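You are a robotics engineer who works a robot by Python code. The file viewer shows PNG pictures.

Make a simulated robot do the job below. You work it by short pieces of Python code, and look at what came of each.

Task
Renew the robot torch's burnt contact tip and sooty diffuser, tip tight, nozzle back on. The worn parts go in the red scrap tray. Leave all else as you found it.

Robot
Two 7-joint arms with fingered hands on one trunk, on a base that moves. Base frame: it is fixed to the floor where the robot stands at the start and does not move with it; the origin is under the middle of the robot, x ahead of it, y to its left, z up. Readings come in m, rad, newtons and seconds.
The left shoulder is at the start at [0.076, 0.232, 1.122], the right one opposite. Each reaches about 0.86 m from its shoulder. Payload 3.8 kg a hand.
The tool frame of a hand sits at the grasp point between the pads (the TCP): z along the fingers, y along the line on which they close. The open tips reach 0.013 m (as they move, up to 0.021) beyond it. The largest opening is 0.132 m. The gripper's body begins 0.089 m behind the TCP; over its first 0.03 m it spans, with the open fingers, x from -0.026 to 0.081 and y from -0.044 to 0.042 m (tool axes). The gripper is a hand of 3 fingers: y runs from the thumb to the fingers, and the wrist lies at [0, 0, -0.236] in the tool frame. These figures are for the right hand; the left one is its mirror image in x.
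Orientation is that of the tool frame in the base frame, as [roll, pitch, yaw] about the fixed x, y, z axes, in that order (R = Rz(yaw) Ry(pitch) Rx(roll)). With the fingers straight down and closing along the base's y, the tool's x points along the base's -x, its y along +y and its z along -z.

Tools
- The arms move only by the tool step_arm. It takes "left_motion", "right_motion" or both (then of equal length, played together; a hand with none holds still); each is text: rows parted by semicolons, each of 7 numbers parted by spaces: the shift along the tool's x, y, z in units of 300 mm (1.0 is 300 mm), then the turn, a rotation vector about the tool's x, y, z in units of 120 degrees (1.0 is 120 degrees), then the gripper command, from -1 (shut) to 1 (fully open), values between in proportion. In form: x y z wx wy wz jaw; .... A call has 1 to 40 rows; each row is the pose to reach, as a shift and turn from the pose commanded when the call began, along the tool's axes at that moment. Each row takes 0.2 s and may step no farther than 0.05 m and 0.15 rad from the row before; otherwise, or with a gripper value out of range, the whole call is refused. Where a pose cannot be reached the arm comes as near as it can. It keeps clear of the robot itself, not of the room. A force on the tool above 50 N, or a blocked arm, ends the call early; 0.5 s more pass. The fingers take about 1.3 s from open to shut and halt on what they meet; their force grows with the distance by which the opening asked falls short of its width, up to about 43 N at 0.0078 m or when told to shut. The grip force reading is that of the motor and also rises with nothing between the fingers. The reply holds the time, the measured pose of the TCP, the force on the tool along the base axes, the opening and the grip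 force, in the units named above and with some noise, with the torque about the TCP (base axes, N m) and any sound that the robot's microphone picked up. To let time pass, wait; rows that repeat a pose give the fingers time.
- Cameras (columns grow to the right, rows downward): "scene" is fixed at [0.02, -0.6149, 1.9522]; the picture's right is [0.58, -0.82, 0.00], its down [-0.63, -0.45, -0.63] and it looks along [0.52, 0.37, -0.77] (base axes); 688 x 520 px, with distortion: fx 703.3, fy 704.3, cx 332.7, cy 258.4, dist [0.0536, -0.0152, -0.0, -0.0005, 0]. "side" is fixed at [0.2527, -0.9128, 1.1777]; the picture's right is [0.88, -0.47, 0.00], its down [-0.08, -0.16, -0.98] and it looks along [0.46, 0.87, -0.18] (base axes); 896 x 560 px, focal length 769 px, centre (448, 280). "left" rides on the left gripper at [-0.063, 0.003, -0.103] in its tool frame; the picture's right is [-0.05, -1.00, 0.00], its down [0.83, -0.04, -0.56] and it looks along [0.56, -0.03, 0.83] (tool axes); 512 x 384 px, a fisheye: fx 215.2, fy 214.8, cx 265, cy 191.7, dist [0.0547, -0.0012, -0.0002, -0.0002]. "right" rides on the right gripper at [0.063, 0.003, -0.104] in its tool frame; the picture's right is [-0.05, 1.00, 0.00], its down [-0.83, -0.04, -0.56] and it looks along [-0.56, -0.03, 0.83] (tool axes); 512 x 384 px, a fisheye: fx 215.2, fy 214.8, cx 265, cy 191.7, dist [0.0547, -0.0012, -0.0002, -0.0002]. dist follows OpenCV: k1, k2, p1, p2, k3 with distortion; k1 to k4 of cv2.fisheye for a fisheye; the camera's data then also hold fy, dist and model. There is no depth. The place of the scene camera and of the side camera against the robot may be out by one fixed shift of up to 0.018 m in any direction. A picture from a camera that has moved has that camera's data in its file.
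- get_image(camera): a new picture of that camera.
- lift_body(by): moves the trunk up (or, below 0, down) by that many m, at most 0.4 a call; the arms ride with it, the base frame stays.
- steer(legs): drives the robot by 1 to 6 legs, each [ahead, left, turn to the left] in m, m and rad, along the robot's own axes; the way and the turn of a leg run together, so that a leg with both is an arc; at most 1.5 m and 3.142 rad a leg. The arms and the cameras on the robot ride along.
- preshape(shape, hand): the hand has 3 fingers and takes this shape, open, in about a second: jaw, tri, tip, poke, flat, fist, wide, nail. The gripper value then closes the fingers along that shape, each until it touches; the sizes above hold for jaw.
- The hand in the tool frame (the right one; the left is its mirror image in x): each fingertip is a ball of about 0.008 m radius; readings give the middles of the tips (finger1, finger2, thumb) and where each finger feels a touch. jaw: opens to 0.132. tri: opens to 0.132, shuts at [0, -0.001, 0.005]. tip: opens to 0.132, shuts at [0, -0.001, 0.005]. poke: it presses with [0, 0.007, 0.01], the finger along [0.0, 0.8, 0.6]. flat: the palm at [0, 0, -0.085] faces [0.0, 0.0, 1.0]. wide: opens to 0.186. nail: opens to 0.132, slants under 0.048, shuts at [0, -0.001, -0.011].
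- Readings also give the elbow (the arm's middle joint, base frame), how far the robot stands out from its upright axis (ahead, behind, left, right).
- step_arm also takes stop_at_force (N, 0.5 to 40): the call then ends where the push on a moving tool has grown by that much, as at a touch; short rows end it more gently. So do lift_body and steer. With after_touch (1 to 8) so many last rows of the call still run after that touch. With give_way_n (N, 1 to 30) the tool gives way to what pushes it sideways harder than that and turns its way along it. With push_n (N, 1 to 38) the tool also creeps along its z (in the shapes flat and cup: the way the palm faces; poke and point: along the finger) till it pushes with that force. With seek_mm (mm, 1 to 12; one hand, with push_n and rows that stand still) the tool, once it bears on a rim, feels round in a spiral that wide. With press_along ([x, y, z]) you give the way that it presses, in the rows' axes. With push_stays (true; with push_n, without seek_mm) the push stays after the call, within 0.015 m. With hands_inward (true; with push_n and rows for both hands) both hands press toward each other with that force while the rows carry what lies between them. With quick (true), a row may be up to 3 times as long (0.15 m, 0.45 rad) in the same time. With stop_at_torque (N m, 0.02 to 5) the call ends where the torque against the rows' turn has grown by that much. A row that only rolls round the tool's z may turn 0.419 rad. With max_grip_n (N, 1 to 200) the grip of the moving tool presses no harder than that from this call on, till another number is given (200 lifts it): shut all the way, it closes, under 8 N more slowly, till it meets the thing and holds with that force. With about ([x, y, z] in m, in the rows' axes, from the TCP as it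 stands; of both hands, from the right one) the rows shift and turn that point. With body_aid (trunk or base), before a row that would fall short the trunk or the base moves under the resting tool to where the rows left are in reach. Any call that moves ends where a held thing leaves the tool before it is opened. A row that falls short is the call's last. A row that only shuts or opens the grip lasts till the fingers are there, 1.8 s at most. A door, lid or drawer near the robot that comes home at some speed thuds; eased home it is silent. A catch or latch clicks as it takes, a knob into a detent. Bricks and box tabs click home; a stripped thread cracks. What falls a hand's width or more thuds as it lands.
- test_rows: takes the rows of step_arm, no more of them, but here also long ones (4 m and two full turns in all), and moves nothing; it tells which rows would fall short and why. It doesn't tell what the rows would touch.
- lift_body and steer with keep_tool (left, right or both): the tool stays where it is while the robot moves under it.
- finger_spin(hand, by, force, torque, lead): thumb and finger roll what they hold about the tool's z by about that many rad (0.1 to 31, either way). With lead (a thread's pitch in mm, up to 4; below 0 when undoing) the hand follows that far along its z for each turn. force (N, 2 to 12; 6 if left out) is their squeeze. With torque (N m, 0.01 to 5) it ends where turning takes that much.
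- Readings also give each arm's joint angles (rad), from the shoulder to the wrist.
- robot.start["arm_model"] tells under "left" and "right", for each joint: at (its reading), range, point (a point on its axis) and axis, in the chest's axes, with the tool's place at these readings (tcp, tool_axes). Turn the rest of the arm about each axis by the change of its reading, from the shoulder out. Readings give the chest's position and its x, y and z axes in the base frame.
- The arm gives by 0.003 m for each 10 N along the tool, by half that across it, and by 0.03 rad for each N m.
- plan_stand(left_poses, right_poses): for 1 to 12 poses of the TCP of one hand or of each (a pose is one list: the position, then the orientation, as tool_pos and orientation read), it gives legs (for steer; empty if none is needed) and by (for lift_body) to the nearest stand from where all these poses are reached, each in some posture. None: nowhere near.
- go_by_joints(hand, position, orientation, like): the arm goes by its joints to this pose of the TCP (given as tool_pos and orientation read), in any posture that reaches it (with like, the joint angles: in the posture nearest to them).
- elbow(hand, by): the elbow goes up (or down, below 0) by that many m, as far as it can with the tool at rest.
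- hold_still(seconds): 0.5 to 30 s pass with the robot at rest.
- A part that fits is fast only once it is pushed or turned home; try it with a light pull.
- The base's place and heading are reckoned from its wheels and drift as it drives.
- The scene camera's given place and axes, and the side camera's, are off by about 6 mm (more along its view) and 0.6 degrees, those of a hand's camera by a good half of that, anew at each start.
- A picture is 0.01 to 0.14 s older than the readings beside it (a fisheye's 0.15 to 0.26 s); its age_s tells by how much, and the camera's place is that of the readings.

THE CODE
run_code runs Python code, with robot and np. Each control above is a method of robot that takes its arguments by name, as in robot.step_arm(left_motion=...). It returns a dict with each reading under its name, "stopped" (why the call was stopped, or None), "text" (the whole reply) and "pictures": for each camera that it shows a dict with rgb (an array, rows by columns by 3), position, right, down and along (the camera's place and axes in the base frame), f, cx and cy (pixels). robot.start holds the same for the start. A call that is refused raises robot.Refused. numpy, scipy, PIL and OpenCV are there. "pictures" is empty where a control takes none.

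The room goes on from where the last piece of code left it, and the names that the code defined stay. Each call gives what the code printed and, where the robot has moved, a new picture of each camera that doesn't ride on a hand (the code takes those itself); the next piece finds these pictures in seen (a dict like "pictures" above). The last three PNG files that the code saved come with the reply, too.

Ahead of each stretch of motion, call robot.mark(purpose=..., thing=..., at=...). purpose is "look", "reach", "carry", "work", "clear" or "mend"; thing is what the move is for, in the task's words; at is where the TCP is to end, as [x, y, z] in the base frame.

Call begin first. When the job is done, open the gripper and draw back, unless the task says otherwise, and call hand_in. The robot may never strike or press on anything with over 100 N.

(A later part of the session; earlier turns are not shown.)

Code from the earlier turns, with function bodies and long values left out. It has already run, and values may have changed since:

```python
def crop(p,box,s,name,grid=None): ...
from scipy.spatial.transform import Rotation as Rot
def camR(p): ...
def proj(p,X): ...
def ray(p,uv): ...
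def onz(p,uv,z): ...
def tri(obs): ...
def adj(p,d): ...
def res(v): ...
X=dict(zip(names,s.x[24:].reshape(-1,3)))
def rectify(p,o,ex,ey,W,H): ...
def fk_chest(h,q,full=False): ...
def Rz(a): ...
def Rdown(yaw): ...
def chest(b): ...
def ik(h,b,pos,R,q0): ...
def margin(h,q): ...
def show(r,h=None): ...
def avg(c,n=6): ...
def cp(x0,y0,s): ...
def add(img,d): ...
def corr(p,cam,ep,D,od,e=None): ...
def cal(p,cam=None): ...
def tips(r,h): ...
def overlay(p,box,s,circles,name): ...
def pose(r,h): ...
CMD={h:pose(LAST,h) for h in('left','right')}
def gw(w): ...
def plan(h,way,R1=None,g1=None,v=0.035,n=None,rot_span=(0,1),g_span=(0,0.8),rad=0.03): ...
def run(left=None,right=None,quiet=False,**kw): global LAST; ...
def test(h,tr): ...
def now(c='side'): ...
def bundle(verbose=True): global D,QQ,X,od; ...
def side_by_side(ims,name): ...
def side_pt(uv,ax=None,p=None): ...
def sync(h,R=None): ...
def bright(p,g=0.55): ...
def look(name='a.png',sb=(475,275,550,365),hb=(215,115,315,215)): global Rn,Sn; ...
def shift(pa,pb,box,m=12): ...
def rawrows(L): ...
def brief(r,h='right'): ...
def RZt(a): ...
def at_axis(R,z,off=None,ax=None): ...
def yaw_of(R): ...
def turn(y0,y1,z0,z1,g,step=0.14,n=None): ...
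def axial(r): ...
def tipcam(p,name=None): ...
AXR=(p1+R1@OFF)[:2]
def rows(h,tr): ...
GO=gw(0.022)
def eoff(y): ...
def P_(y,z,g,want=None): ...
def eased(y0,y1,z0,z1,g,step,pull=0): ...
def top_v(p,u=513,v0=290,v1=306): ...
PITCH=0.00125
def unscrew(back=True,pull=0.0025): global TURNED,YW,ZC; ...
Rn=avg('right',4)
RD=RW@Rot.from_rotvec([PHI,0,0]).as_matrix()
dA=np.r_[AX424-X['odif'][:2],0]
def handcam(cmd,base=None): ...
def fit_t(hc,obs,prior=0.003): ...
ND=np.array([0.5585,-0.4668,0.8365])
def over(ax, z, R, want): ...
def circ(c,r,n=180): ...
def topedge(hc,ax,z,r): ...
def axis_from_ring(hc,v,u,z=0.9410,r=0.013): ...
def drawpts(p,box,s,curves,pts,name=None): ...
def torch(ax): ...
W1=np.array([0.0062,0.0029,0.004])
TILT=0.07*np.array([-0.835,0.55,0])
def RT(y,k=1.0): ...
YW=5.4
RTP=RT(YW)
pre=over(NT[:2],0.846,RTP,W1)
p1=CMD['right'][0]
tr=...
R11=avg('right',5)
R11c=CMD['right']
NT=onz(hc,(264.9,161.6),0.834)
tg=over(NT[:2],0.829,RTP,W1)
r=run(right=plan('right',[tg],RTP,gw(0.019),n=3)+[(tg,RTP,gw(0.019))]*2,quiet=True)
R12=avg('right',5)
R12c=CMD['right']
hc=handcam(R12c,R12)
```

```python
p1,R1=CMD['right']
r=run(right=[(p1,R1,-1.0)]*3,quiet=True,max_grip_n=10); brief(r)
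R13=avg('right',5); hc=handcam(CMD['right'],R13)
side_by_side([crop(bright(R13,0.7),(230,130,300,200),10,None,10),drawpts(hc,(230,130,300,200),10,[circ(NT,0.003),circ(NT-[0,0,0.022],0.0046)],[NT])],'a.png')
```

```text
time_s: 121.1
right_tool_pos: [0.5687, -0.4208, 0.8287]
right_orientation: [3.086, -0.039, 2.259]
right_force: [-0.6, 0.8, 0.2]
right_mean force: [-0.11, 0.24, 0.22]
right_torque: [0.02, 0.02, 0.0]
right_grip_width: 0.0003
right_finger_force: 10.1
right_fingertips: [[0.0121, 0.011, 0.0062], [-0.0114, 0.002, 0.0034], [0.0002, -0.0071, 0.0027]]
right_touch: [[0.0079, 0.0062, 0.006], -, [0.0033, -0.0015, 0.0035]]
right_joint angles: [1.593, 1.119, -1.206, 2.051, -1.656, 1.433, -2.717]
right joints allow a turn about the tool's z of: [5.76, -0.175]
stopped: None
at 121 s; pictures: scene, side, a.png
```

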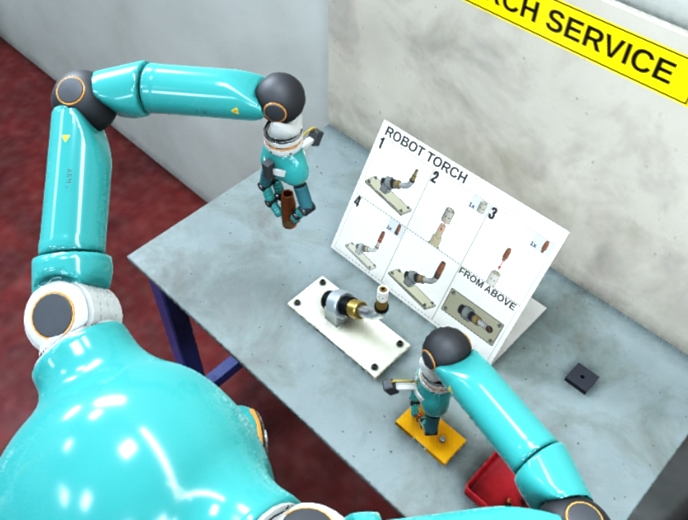

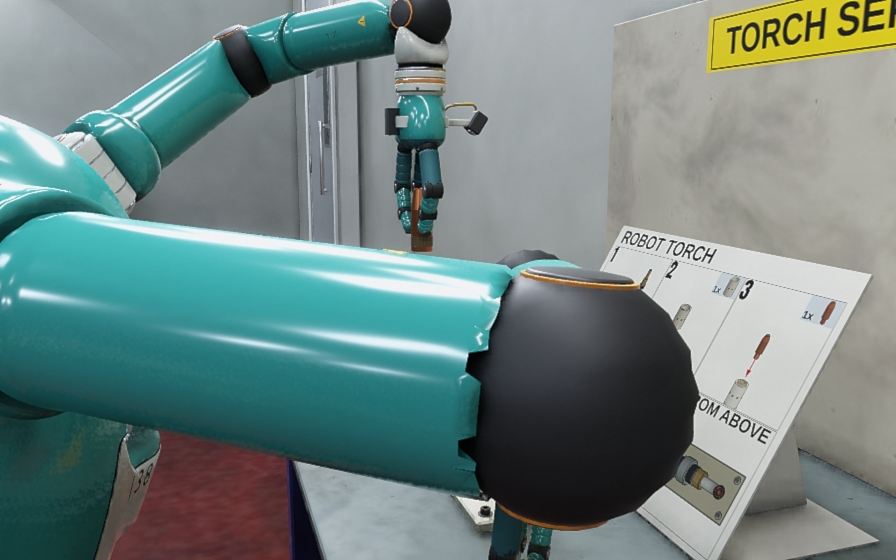

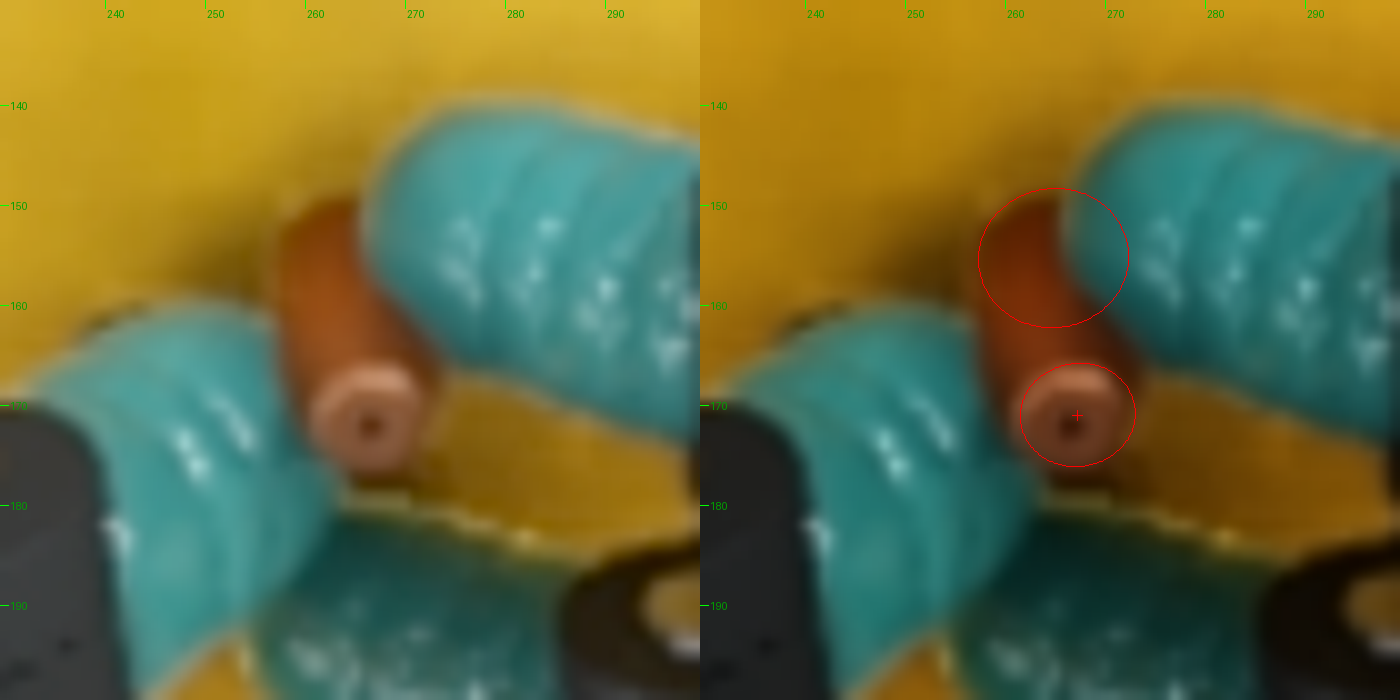

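```python
p1,R1=CMD['right']; W1=np.array([0.0055,0.0026,0.004]); AX54=AXR+(Rdown(5.4)@eoff(5.4))[:2]; print(AX54)
pre=over(AX54,1.029,RTP,W1)
robot.mark(purpose='carry',thing='new contact tip',at=over(AX54,1.022,RTP,W1).tolist())
tr=plan('right',[p1+[0,0,0.06],[0.625,-0.325,1.05],pre+[0,0,0.022],pre],RTP,-1.0,v=0.032,rad=0.035)
print(np.array([t[0] for t in tr]))
r=run(right=tr+[tr[-1]]*2,quiet=True); brief(r)
def look2(name='a.png',hb=(235,115,295,195),sb=(490,285,535,340)):
    global Rn,Sn
    Rn=avg('right',6); Sn=avg('side',6)
    side_by_side([crop(bright(Rn,0.8),hb,11,None,10),crop(bright(Sn,0.8),sb,16,None,10)],name)
look2(); R14=Rn; S14=Sn; R14c=CMD['right']
```

```text
[ 0.6533 -0.2759]
[[ 0.5703 -0.4217  0.8333]
 [ 0.5703 -0.4217  0.8463]
 [ 0.5705 -0.4213  0.8678]
 [ 0.5741 -0.415   0.8959]
 [ 0.5815 -0.4019  0.9221]
 [ 0.59   -0.3869  0.9469]
 [ 0.5984 -0.372   0.9718]
 [ 0.6069 -0.357   0.9967]
 [ 0.6153 -0.3421  1.0215]
 [ 0.6262 -0.324   1.0429]
 [ 0.6416 -0.301   1.0505]
 [ 0.6533 -0.2841  1.0455]
 [ 0.6547 -0.2821  1.0333]
 [ 0.6547 -0.2821  1.029 ]]
time_s: 124.4
right_tool_pos: [0.6542, -0.2808, 1.0286]
right_orientation: [3.081, -0.039, 2.262]
right_force: [0.4, 0.2, 0.1]
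right_mean force: [0.07, -0.15, 0.05]
right_torque: [-0.01, 0.0, -0.01]
right_grip_width: 0.0002
right_finger_force: 10.0
right_fingertips: [[0.0121, 0.011, 0.0062], [-0.0114, 0.002, 0.0034], [-0.0012, -0.0079, 0.0034]]
right_touch: [[0.0075, 0.0058, 0.0065], -, [0.0029, -0.0014, 0.0045]]
right_joint angles: [2.101, 0.695, -1.122, 1.484, -1.375, 1.742, -2.709]
right joints allow a turn about the tool's z of: [6.283, -0.175]
stopped: None
at 124 s; pictures: scene, side, a.png
```

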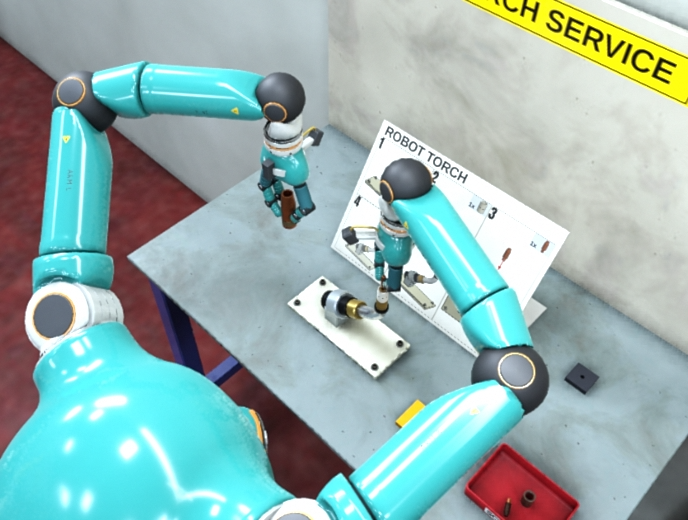

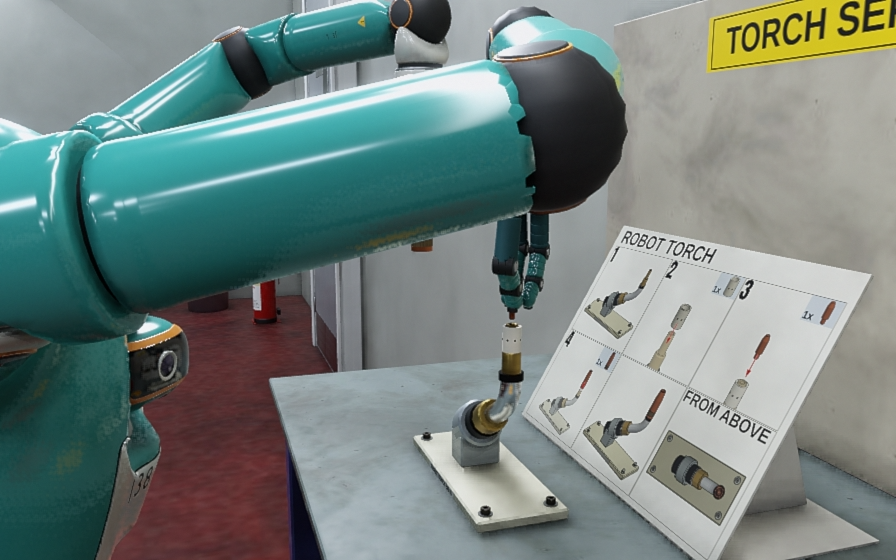

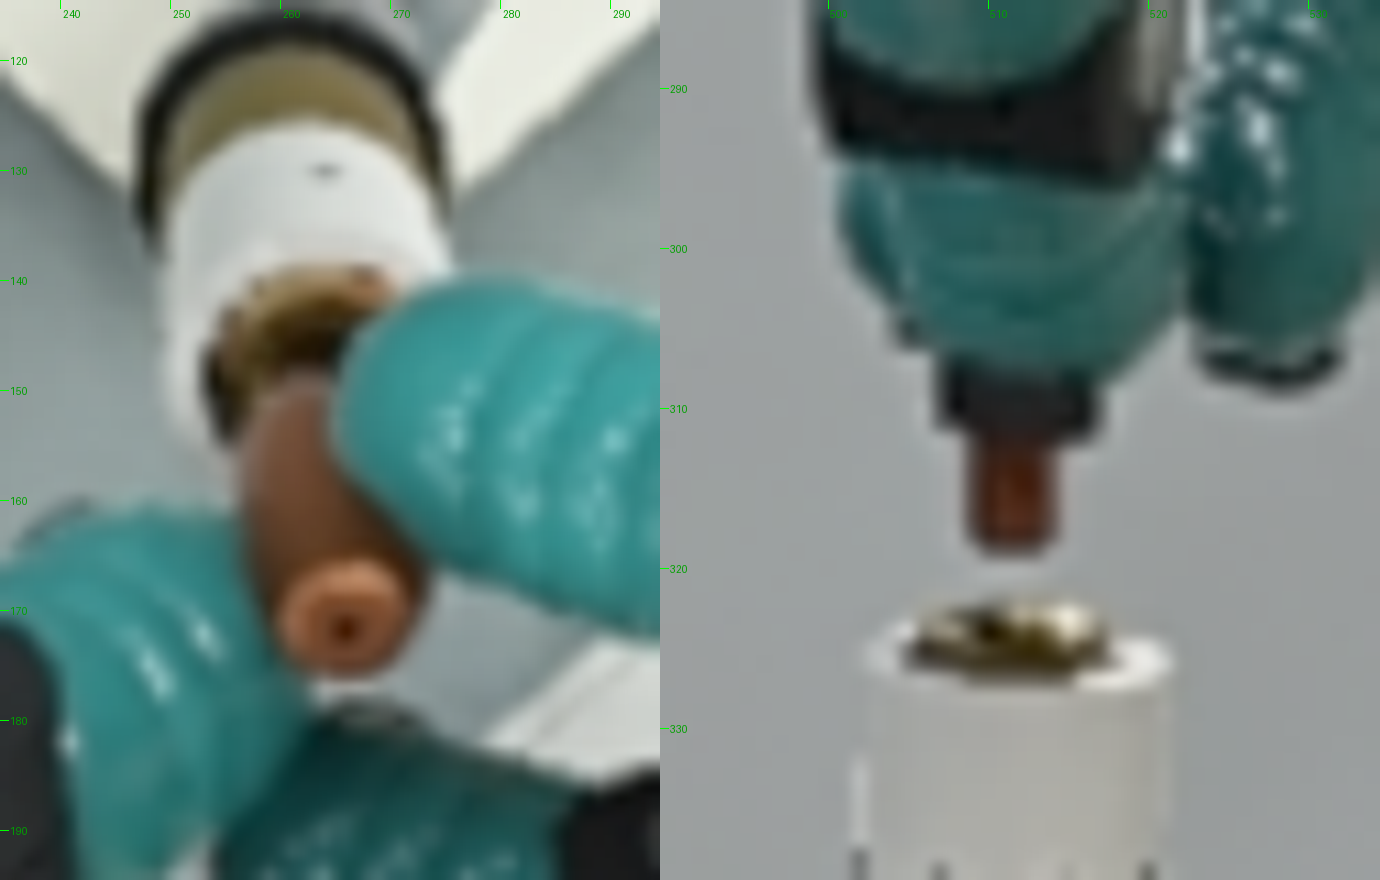

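```python
hc=handcam(R14c,bright(R14,0.8))
cur=[circ(np.r_[AX54,z],r) for z,r in[(0.941,0.013),(0.972,0.0093),(0.998,0.0093),(1.0,0.0058),(1.034,0.003),(1.012,0.0046)]]
drawpts(hc,(235,108,295,188),12,cur,[np.r_[AX54,1.034]],'a.png')
print(proj(hc,[np.r_[AX54,z] for z in(1.034,1.012,1.0045,1.0,0.945)]))
```

```text
[[266.7884 172.3022]
 [264.4536 156.4956]
 [263.8084 152.1444]
 [263.4506 149.7345]
 [260.309  128.6725]]
at 124 s; pictures: a.png
```

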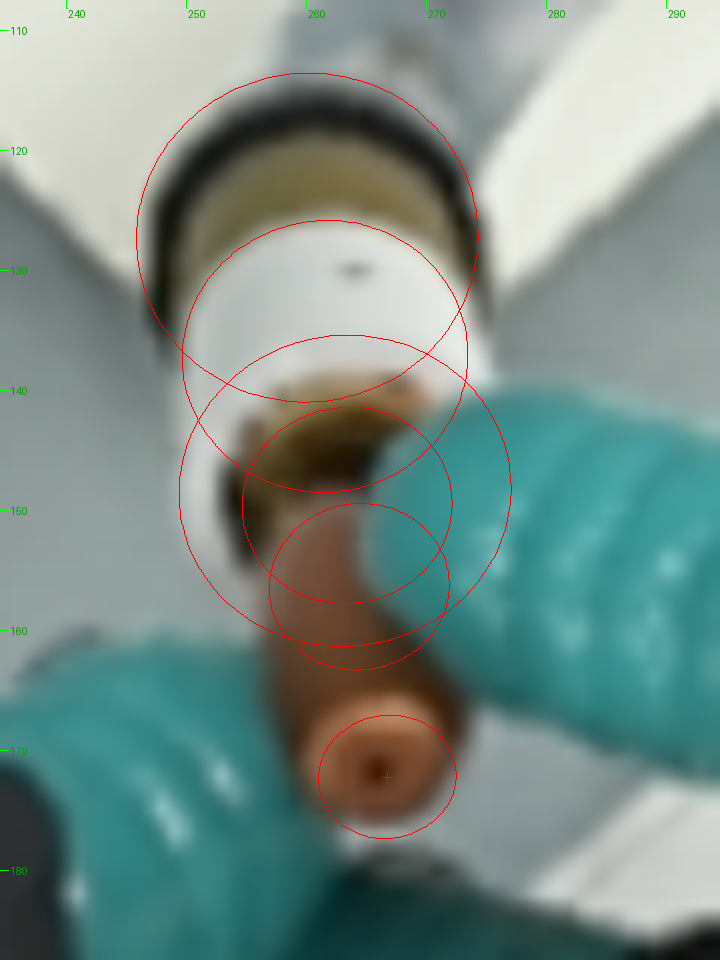

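```python
p1,R1=CMD['right']; p2=p1+Rdown(5.4)@np.array([0.0002,0.0006,0])
robot.mark(purpose='work',thing='new contact tip',at=[float(p2[0]),float(p2[1]),1.0205])
tr=[(p2+[0,0,-d],RTP,-1.0) for d in (0.002,0.0045,0.0065,0.0078,0.0085,0.0085,0.0085)]
r=run(right=tr,quiet=True,stop_at_force=4); brief(r)
look2(sb=(490,290,535,345))
```

```text
time_s: 126.0
right_tool_pos: [0.6551, -0.2824, 1.0221]
right_orientation: [3.077, -0.041, 2.261]
right_force: [1.9, 0.9, -0.2]
right_mean force: [2.38, 1.91, -0.07]
right_torque: [0.02, 0.03, -0.03]
right_grip_width: 0.0002
right_finger_force: 9.8
right_fingertips: [[0.0121, 0.011, 0.0062], [-0.0114, 0.002, 0.0034], [-0.0012, -0.0079, 0.0034]]
right_touch: [[0.0087, 0.0056, 0.0057], -, [0.003, -0.0017, 0.0045]]
right_joint angles: [2.087, 0.696, -1.126, 1.497, -1.386, 1.73, -2.705]
right joints allow a turn about the tool's z of: [6.283, -0.175]
stopped: None
at 126 s; pictures: scene, side, a.png
```

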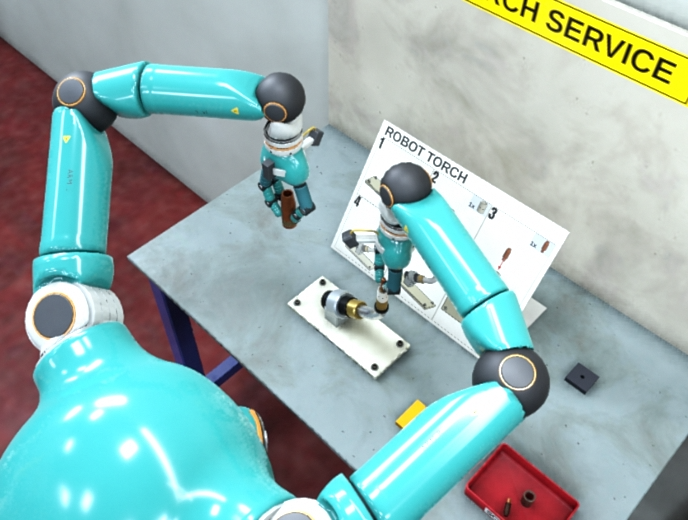

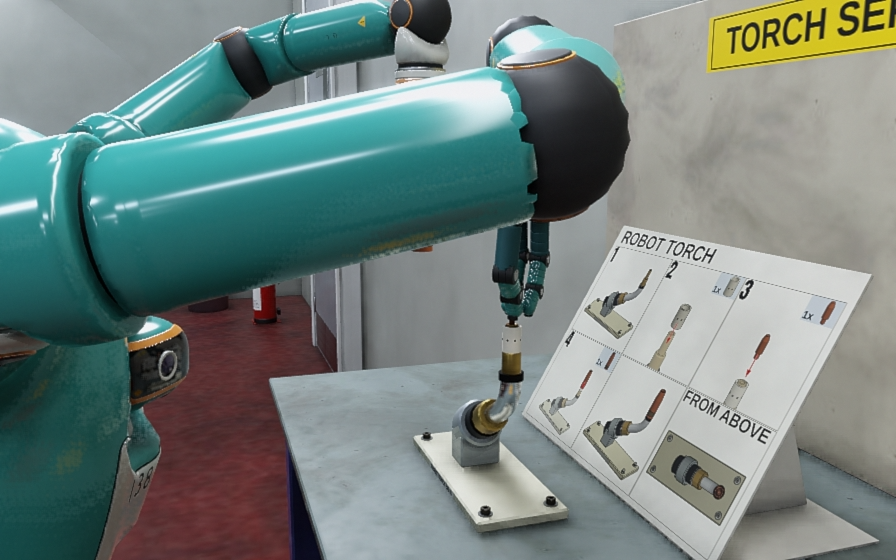

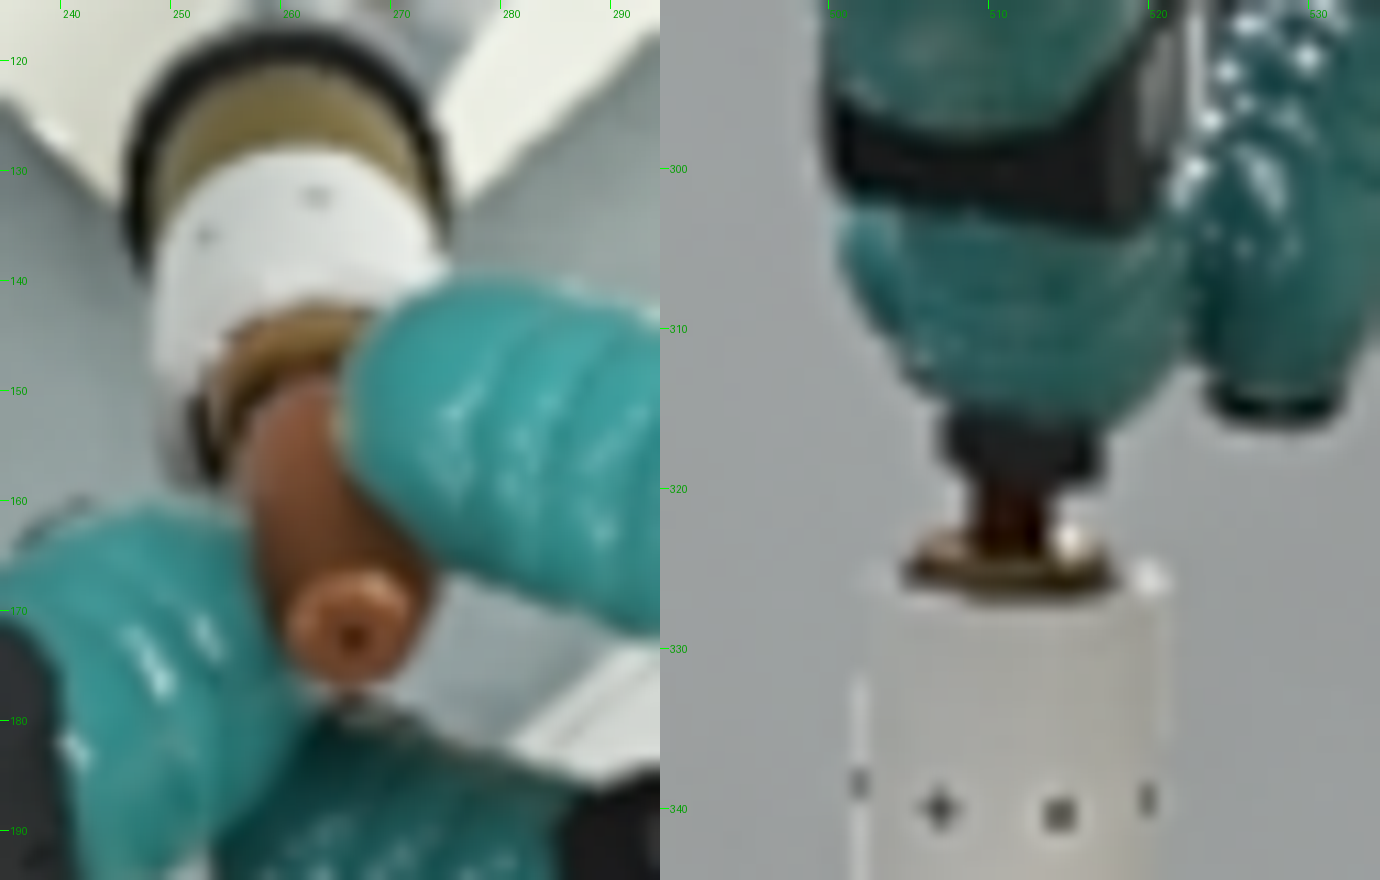

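```python
p1,R1=CMD['right']; ZC=p1[2]
W1=np.array([0.0058,0.0023,0.004])
ET1=np.array([[-0.2,1.6,0.95],[1.1,0.4,0.0],[2.7,0.7,-0.7],[5.4,1.3,0.2]])
def eoff1(y): return np.array([np.interp(y,ET1[:,0],ET1[:,1]),np.interp(y,ET1[:,0],ET1[:,2]),0])*1e-3
def P1_(y,z,g,k=0.0):
    R=RT(y,k); ax=AXR+(Rdown(y)@eoff1(y))[:2]; return (over(ax,z,R,W1),R,g)
print(Rdown(5.4).T@(P1_(5.4,ZC,-1,1)[0]-p1))
def eased1(y0,y1,z0,z1,g,step,k0=0.0,pull=0.0):
    n=int(np.ceil(abs(y1-y0)/step))+1; w=np.ones(n); w[0]=w[-1]=0.5; u=np.cumsum(w)/w.sum()
    return [P1_(y0+(y1-y0)*t,z0+(z1-z0)*t+pull*np.clip((t-0.88)/0.12,0,1),g,k0*np.clip(1-t/0.6,0,1)) for t in u]
dz=PITCH*5.6/2/np.pi
tr=eased1(5.4,-0.2,ZC-0.0003,ZC-0.0003-dz,-1.0,0.25,k0=1.0,pull=0.0025)
# rows with a tilt: split so that each call's rotation vector stays under half a turn
h=len(tr)//2; print(len(tr))
try:
    test('right',tr)
except Exception as e: print(e)
Rs=[CMD['right'][1]]+[t[1] for t in tr]
L=[np.array(x.split(),float) for x in rows('right',tr).split(';')]
print(np.round([np.linalg.norm(b[3:6]-a[3:6])*np.radians(120) for a,b in zip(L[:-1],L[1:])],2))
```

```text
[-0.0004  0.0006  0.    ]
24
every row is in reach
right fingertips at the last pose, as now bent (base frame): [[0.647, -0.265, 1.016], [0.669, -0.278, 1.019], [0.655, -0.286, 1.018]]
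[0.24 0.24 0.24 0.24 0.24 0.24 0.24 0.24 0.24 0.24 0.24 0.24 0.24 0.24 0.24 0.24 0.24 0.24 0.25 0.25 0.25 0.27 0.15]
at 126 s; pictures: scene, side
```

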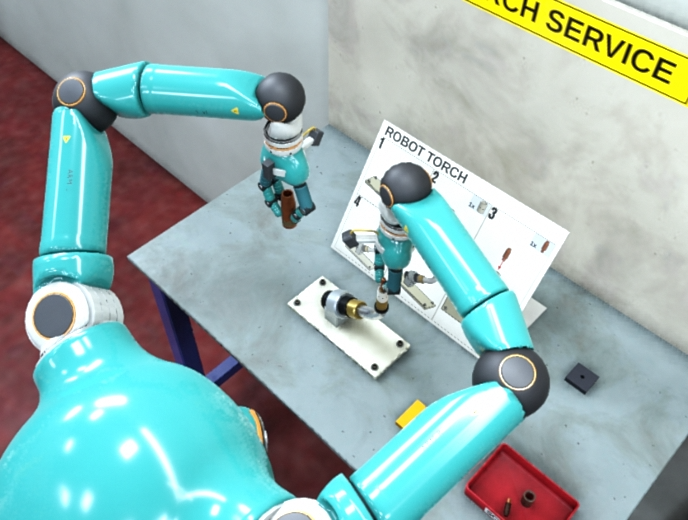

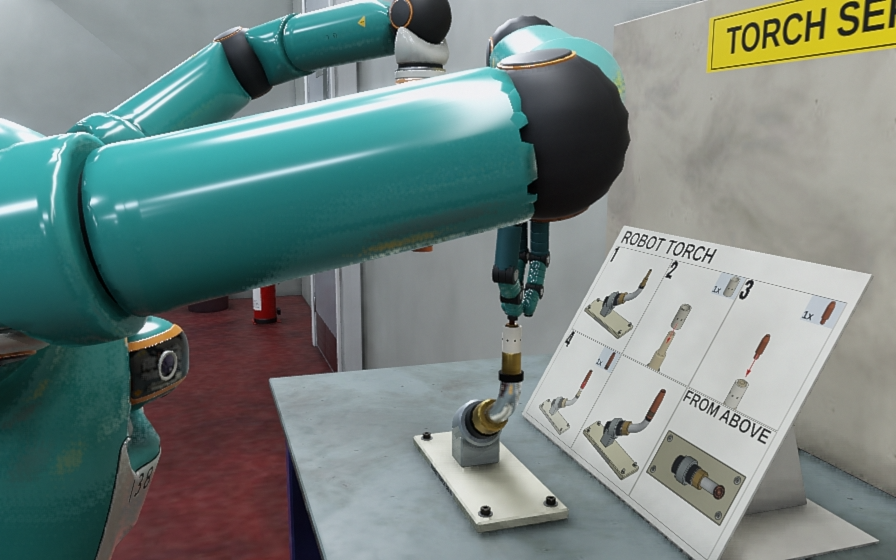

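```python
OFF=W1.copy()
r=run(right=tr,quiet=True,quick=True); YW=-0.2; ZC=ZC-0.0003-dz; SCREWED=5.6; brief(r); print(axial(r))
look2(sb=(490,285,535,340))
```

```text
time_s: 131.3
right_tool_pos: [0.6565, -0.2783, 1.0199]
right_orientation: [3.141, 0.0, 2.94]
right_force: [-0.2, 1.3, -1.8]
right_torque: [0.02, -0.02, -0.02]
right_grip_width: 0.0002
right_finger_force: 9.8
right_fingertips: [[0.0117, 0.0103, 0.0065], [-0.0114, 0.002, 0.0034], [-0.0012, -0.0079, 0.0034]]
right_touch: [[0.0084, 0.0057, 0.0062], -, [0.0008, -0.0015, 0.0041]]
right_joint angles: [2.473, 0.691, -1.702, 1.428, -1.009, 1.449, 2.752]
right joints allow a turn about the tool's z of: [0.698, -5.76]
stopped: None
axial torque -0.014  F tool [0.4543 1.2344 1.8   ]
at 131 s; pictures: scene, side, a.png
```

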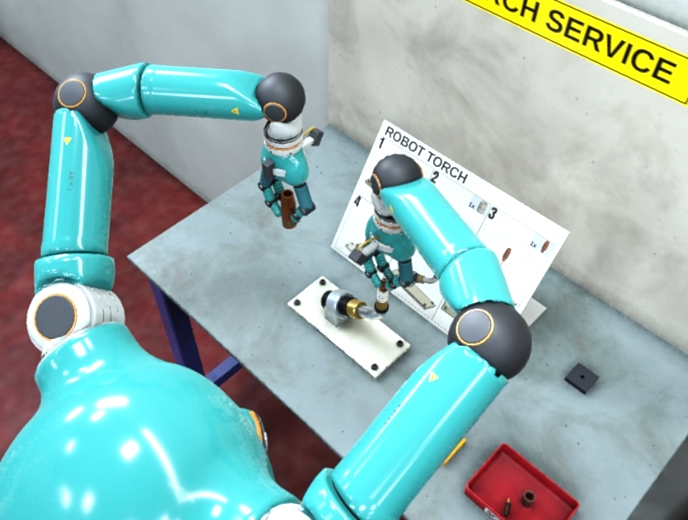

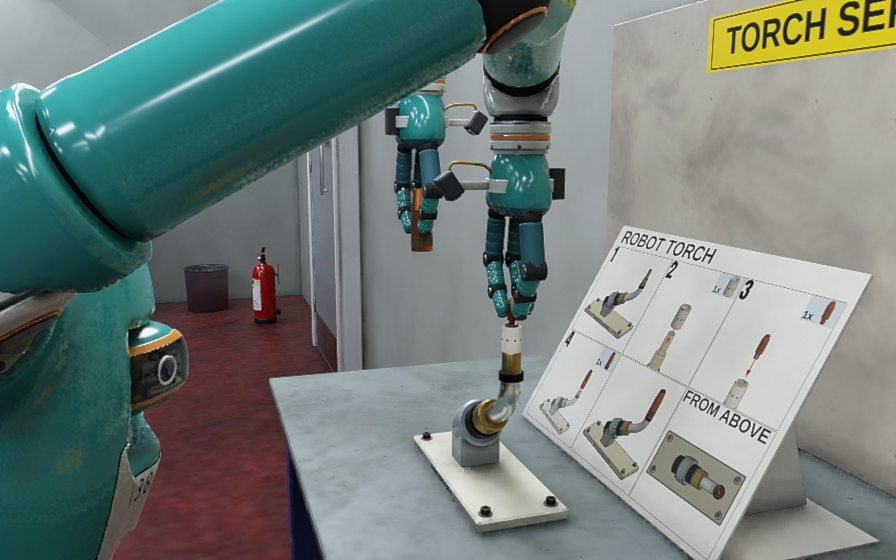

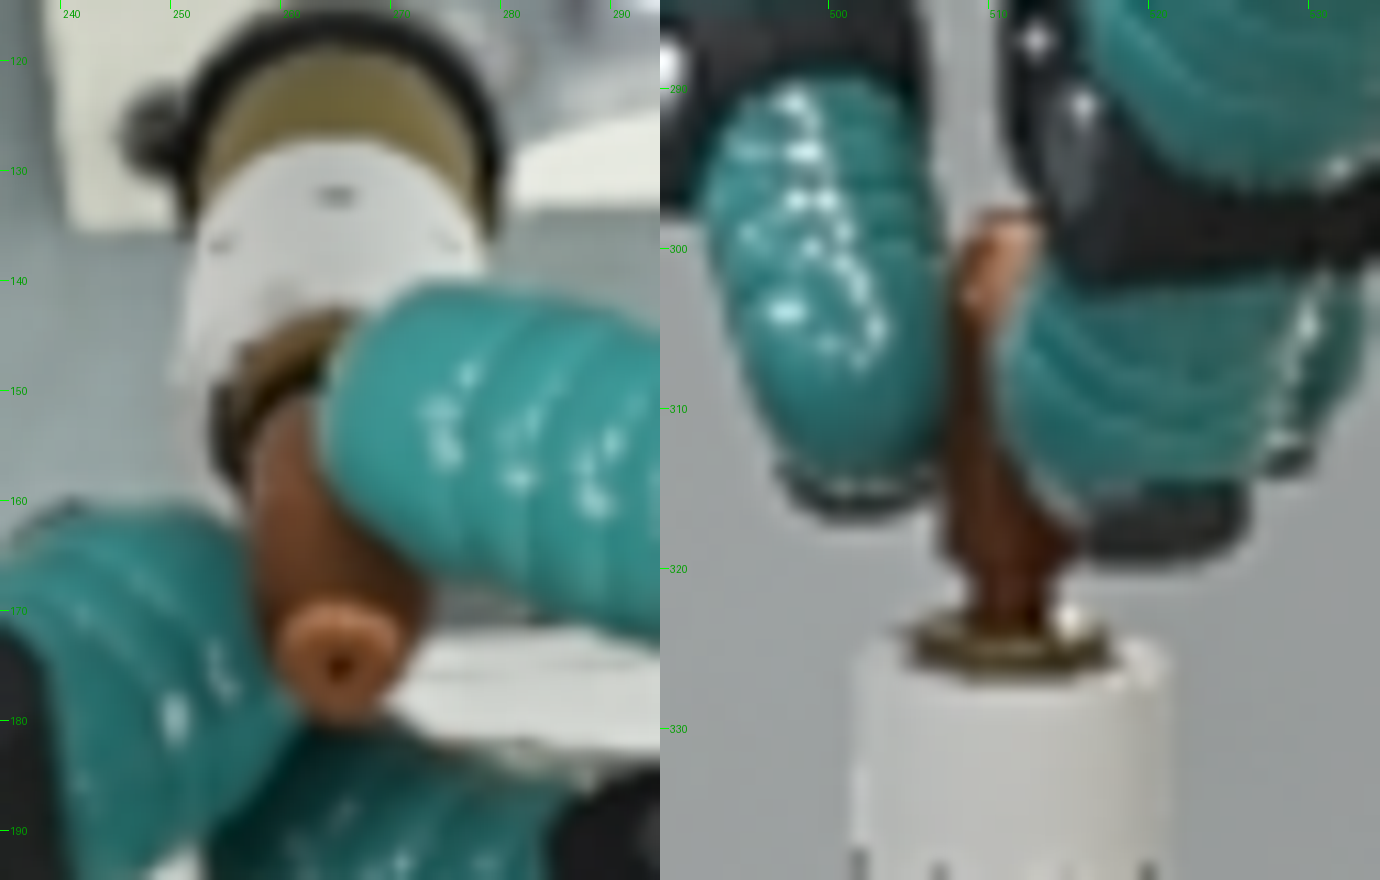

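```python
r=robot.hold_still(seconds=0.5); LAST=r; print(r['right_mean force'],r['right_touch'],r['right_tool_pos'],CMD['right'][0])
Sa=Sn; look2(sb=(490,285,535,340)); print(shift(Sa,Sn,(507,296,514,304),3),shift(Sa,Sn,(492,288,506,318),3))
```

```text
[0.59, 0.6, -2.49] [[0.0086, 0.006, 0.006], None, [0.0006, -0.002, 0.0043]] [0.6566, -0.2782, 1.0201] [ 0.6584 -0.2785  1.0216]
(array([0.125, 0.   ]), 0.973) (array([ 0.   , -0.375]), 0.906)
at 132 s; pictures: scene, side, a.png
```

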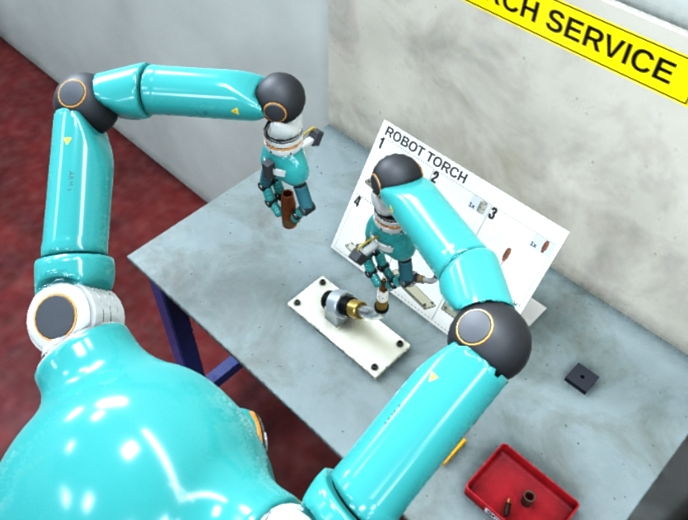

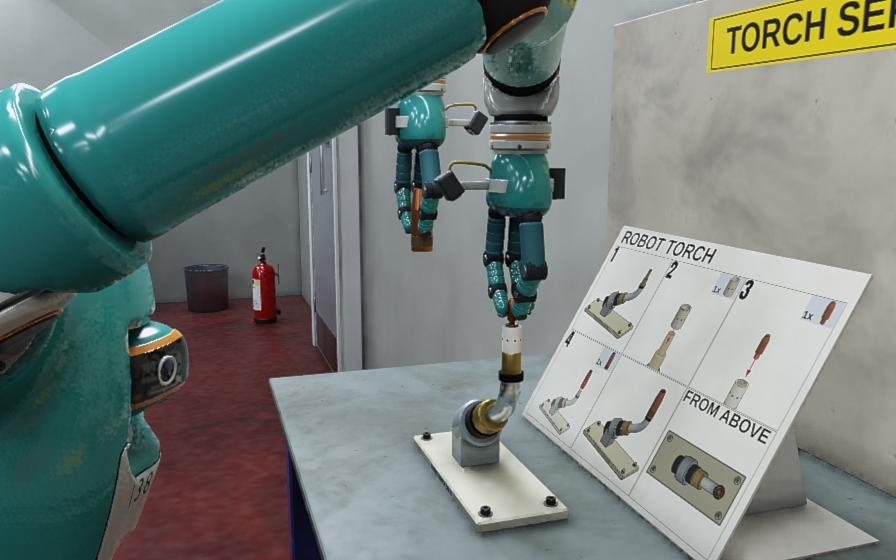

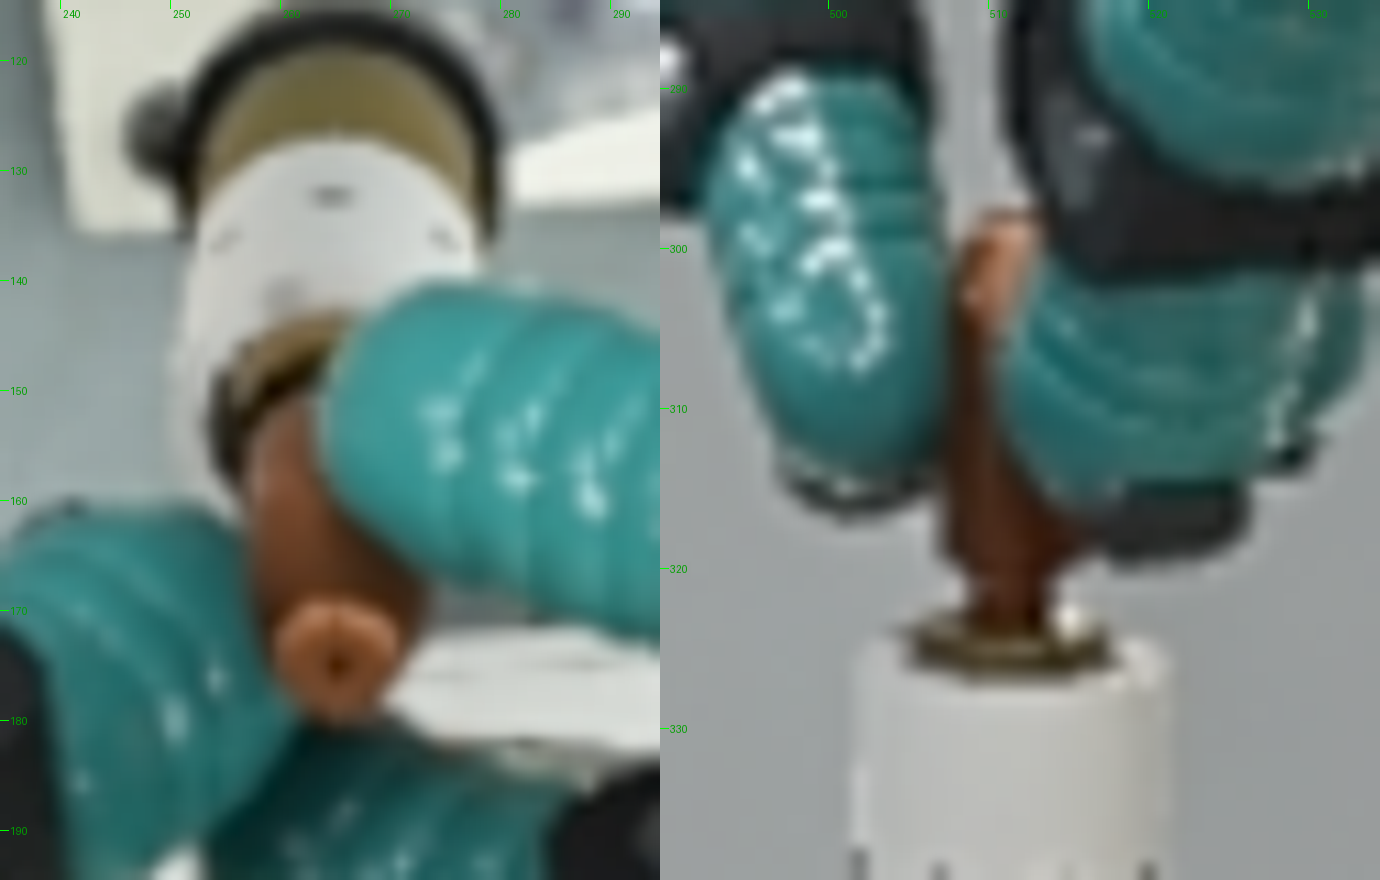

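```python
W1=np.array([0.0063,0.0023,0.004]); OFF=W1.copy(); ZC=1.0198
def tip_top(p):
    # row where the tip's top begins, by its red colour
    a=p['rgb'][290:310,510:513].astype(float).mean(1); k=(a[:,0]-a[:,2])/(a.sum(1)+30); i=np.where(k>0.07)[0][0]
    return round(290+i-1+(0.07-k[i-1])/(k[i]-k[i-1]),2)
print(tip_top(Sn))
def windback(y1=5.4):
    global YW
    p,R=CMD['right']; tr=[(p,R,GO)]+eased1(YW,y1,p[2],ZC,GO,0.42); run(right=tr,quiet=True,quick=True); YW=y1
def screw(y0=5.4,y1=-0.2):
    global YW,ZC,SCREWED
    windback(y0); dz=PITCH*(y0-y1)/2/np.pi
    tr=[P1_(y0,ZC,-1.0)]+eased1(y0,y1,ZC,ZC-dz,-1.0,0.33)
    r=run(right=tr,quiet=True,quick=True,max_grip_n=10); YW=y1; ZC-=dz; SCREWED+=y0-y1
    brief(r); print(axial(r),'screwed',SCREWED); return r
r=screw(); look2(sb=(490,285,535,340)); print(tip_top(Sn))
```

```text
297.66
time_s: 141.2
right_tool_pos: [0.6577, -0.2783, 1.0191]
right_orientation: [3.141, 0.0, 2.933]
right_force: [1.6, -1.6, -0.6]
right_torque: [-0.01, -0.03, 0.01]
right_grip_width: 0.001
right_finger_force: 10.1
right_fingertips: [[0.0123, 0.0116, 0.0046], [-0.0115, 0.0022, 0.0027], [-0.0005, -0.0085, 0.0042]]
right_touch: [[0.0084, 0.0069, 0.0046], -, [0.0024, -0.0018, 0.0036]]
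right_joint angles: [2.424, 0.686, -1.665, 1.424, -1.045, 1.461, 2.77]
right joints allow a turn about the tool's z of: [0.698, -5.76]
stopped: None
axial torque 0.006  F tool [-1.886  -1.2502  0.6   ] screwed 11.2
298.65
at 141 s; pictures: scene, side, a.png
```

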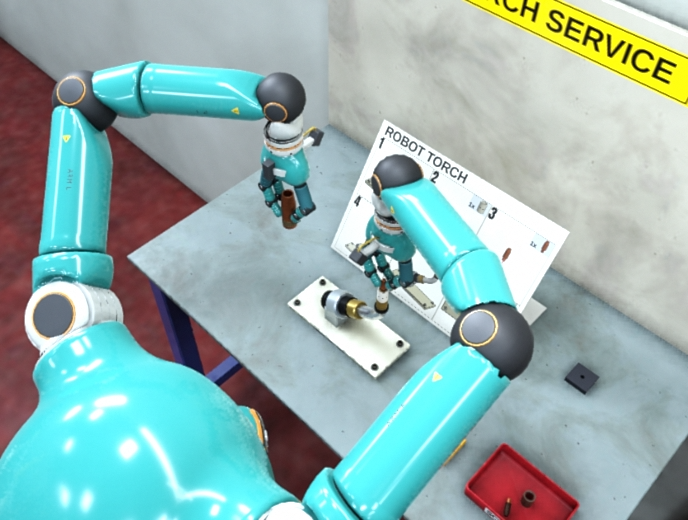

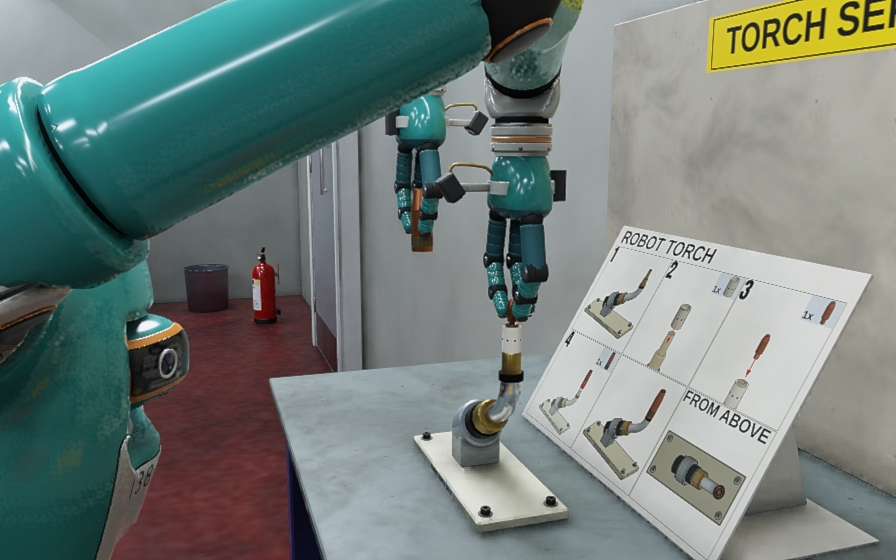

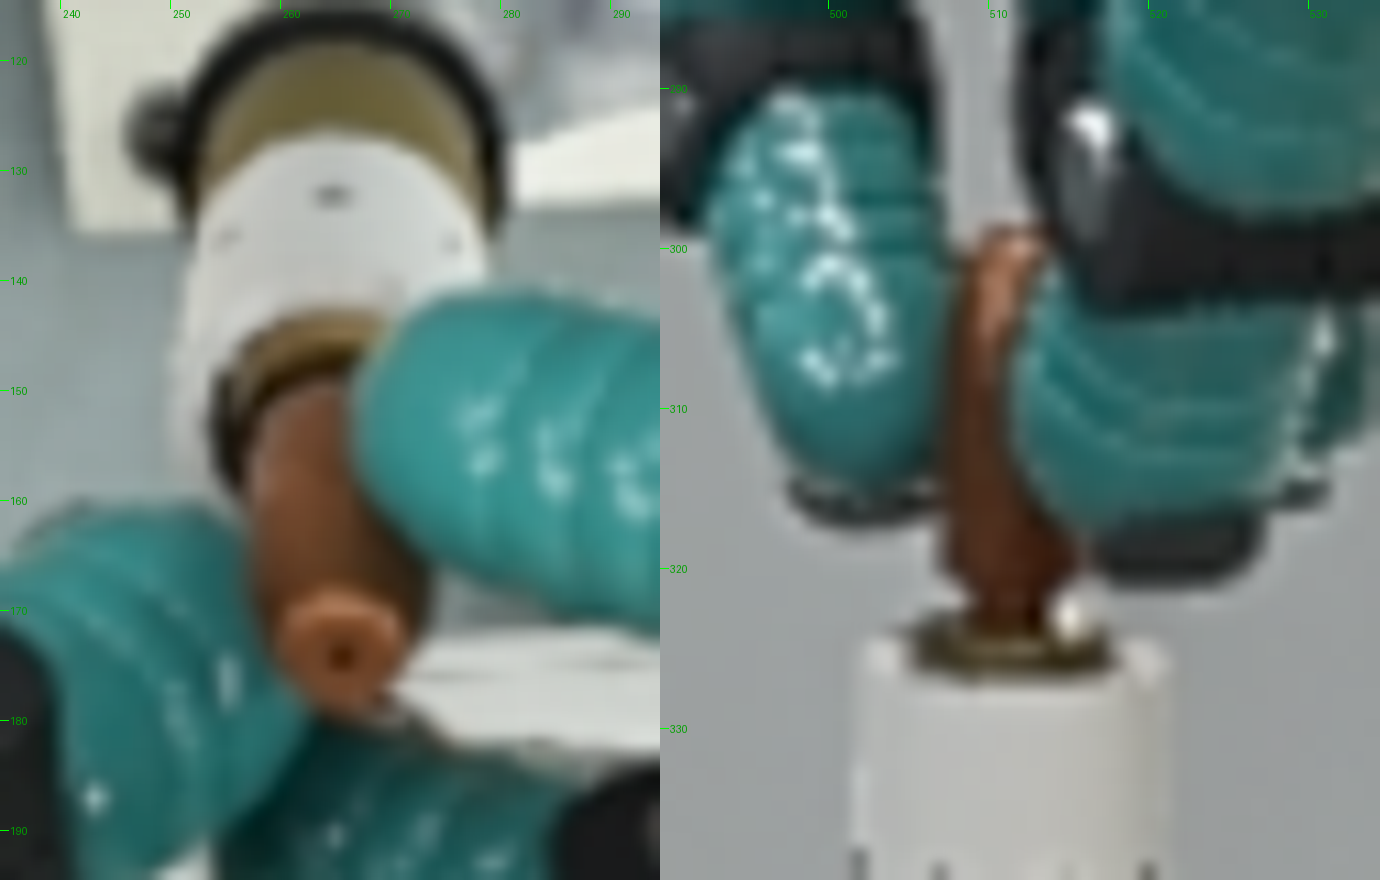

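```python
for i in range(2):
    r=screw(); look2(sb=(490,285,535,340)); print('top',tip_top(Sn))
    if r['stopped'] or r['right_touch'][0] is None or r['right_fingertips'][0][1]<0.008: break
```

```text
time_s: 151.1
right_tool_pos: [0.6588, -0.2791, 1.0174]
right_orientation: [3.137, 0.001, 2.937]
right_force: [1.7, -0.9, 0.1]
right_torque: [0.04, 0.0, 0.01]
right_grip_width: 0.0001
right_finger_force: 9.9
right_fingertips: [[0.0119, 0.011, 0.0066], [-0.0118, 0.0021, 0.003], [0.0, -0.0074, 0.0039]]
right_touch: [[0.0086, 0.0076, 0.0062], -, [0.0021, -0.0016, 0.0037]]
right_joint angles: [2.443, 0.691, -1.681, 1.429, -1.031, 1.45, 2.765]
right joints allow a turn about the tool's z of: [0.698, -5.76]
stopped: None
axial torque 0.011  F tool [-1.8449 -0.5443 -0.1   ] screwed 16.8
top 299.7
time_s: 160.6
right_tool_pos: [0.6577, -0.2802, 1.0174]
right_orientation: [3.135, 0.002, 2.936]
right_force: [2.9, -2.7, 0.0]
right_torque: [0.01, 0.02, 0.02]
right_grip_width: 0.0
right_finger_force: 9.9
right_fingertips: [[0.0112, 0.0122, 0.0049], [-0.0121, 0.0029, 0.0032], [0.0005, -0.0059, 0.004]]
right_touch: [[0.0084, 0.0063, 0.0056], -, [0.0023, -0.0014, 0.0042]]
right_joint angles: [2.429, 0.695, -1.665, 1.436, -1.047, 1.456, 2.772]
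right joints allow a turn about the tool's z of: [0.698, -5.76]
stopped: None
axial torque 0.015  F tool [-3.3786 -2.07   -0.    ] screwed 22.400000000000002
top 300.7
at 161 s; pictures: scene, side, a.png
```

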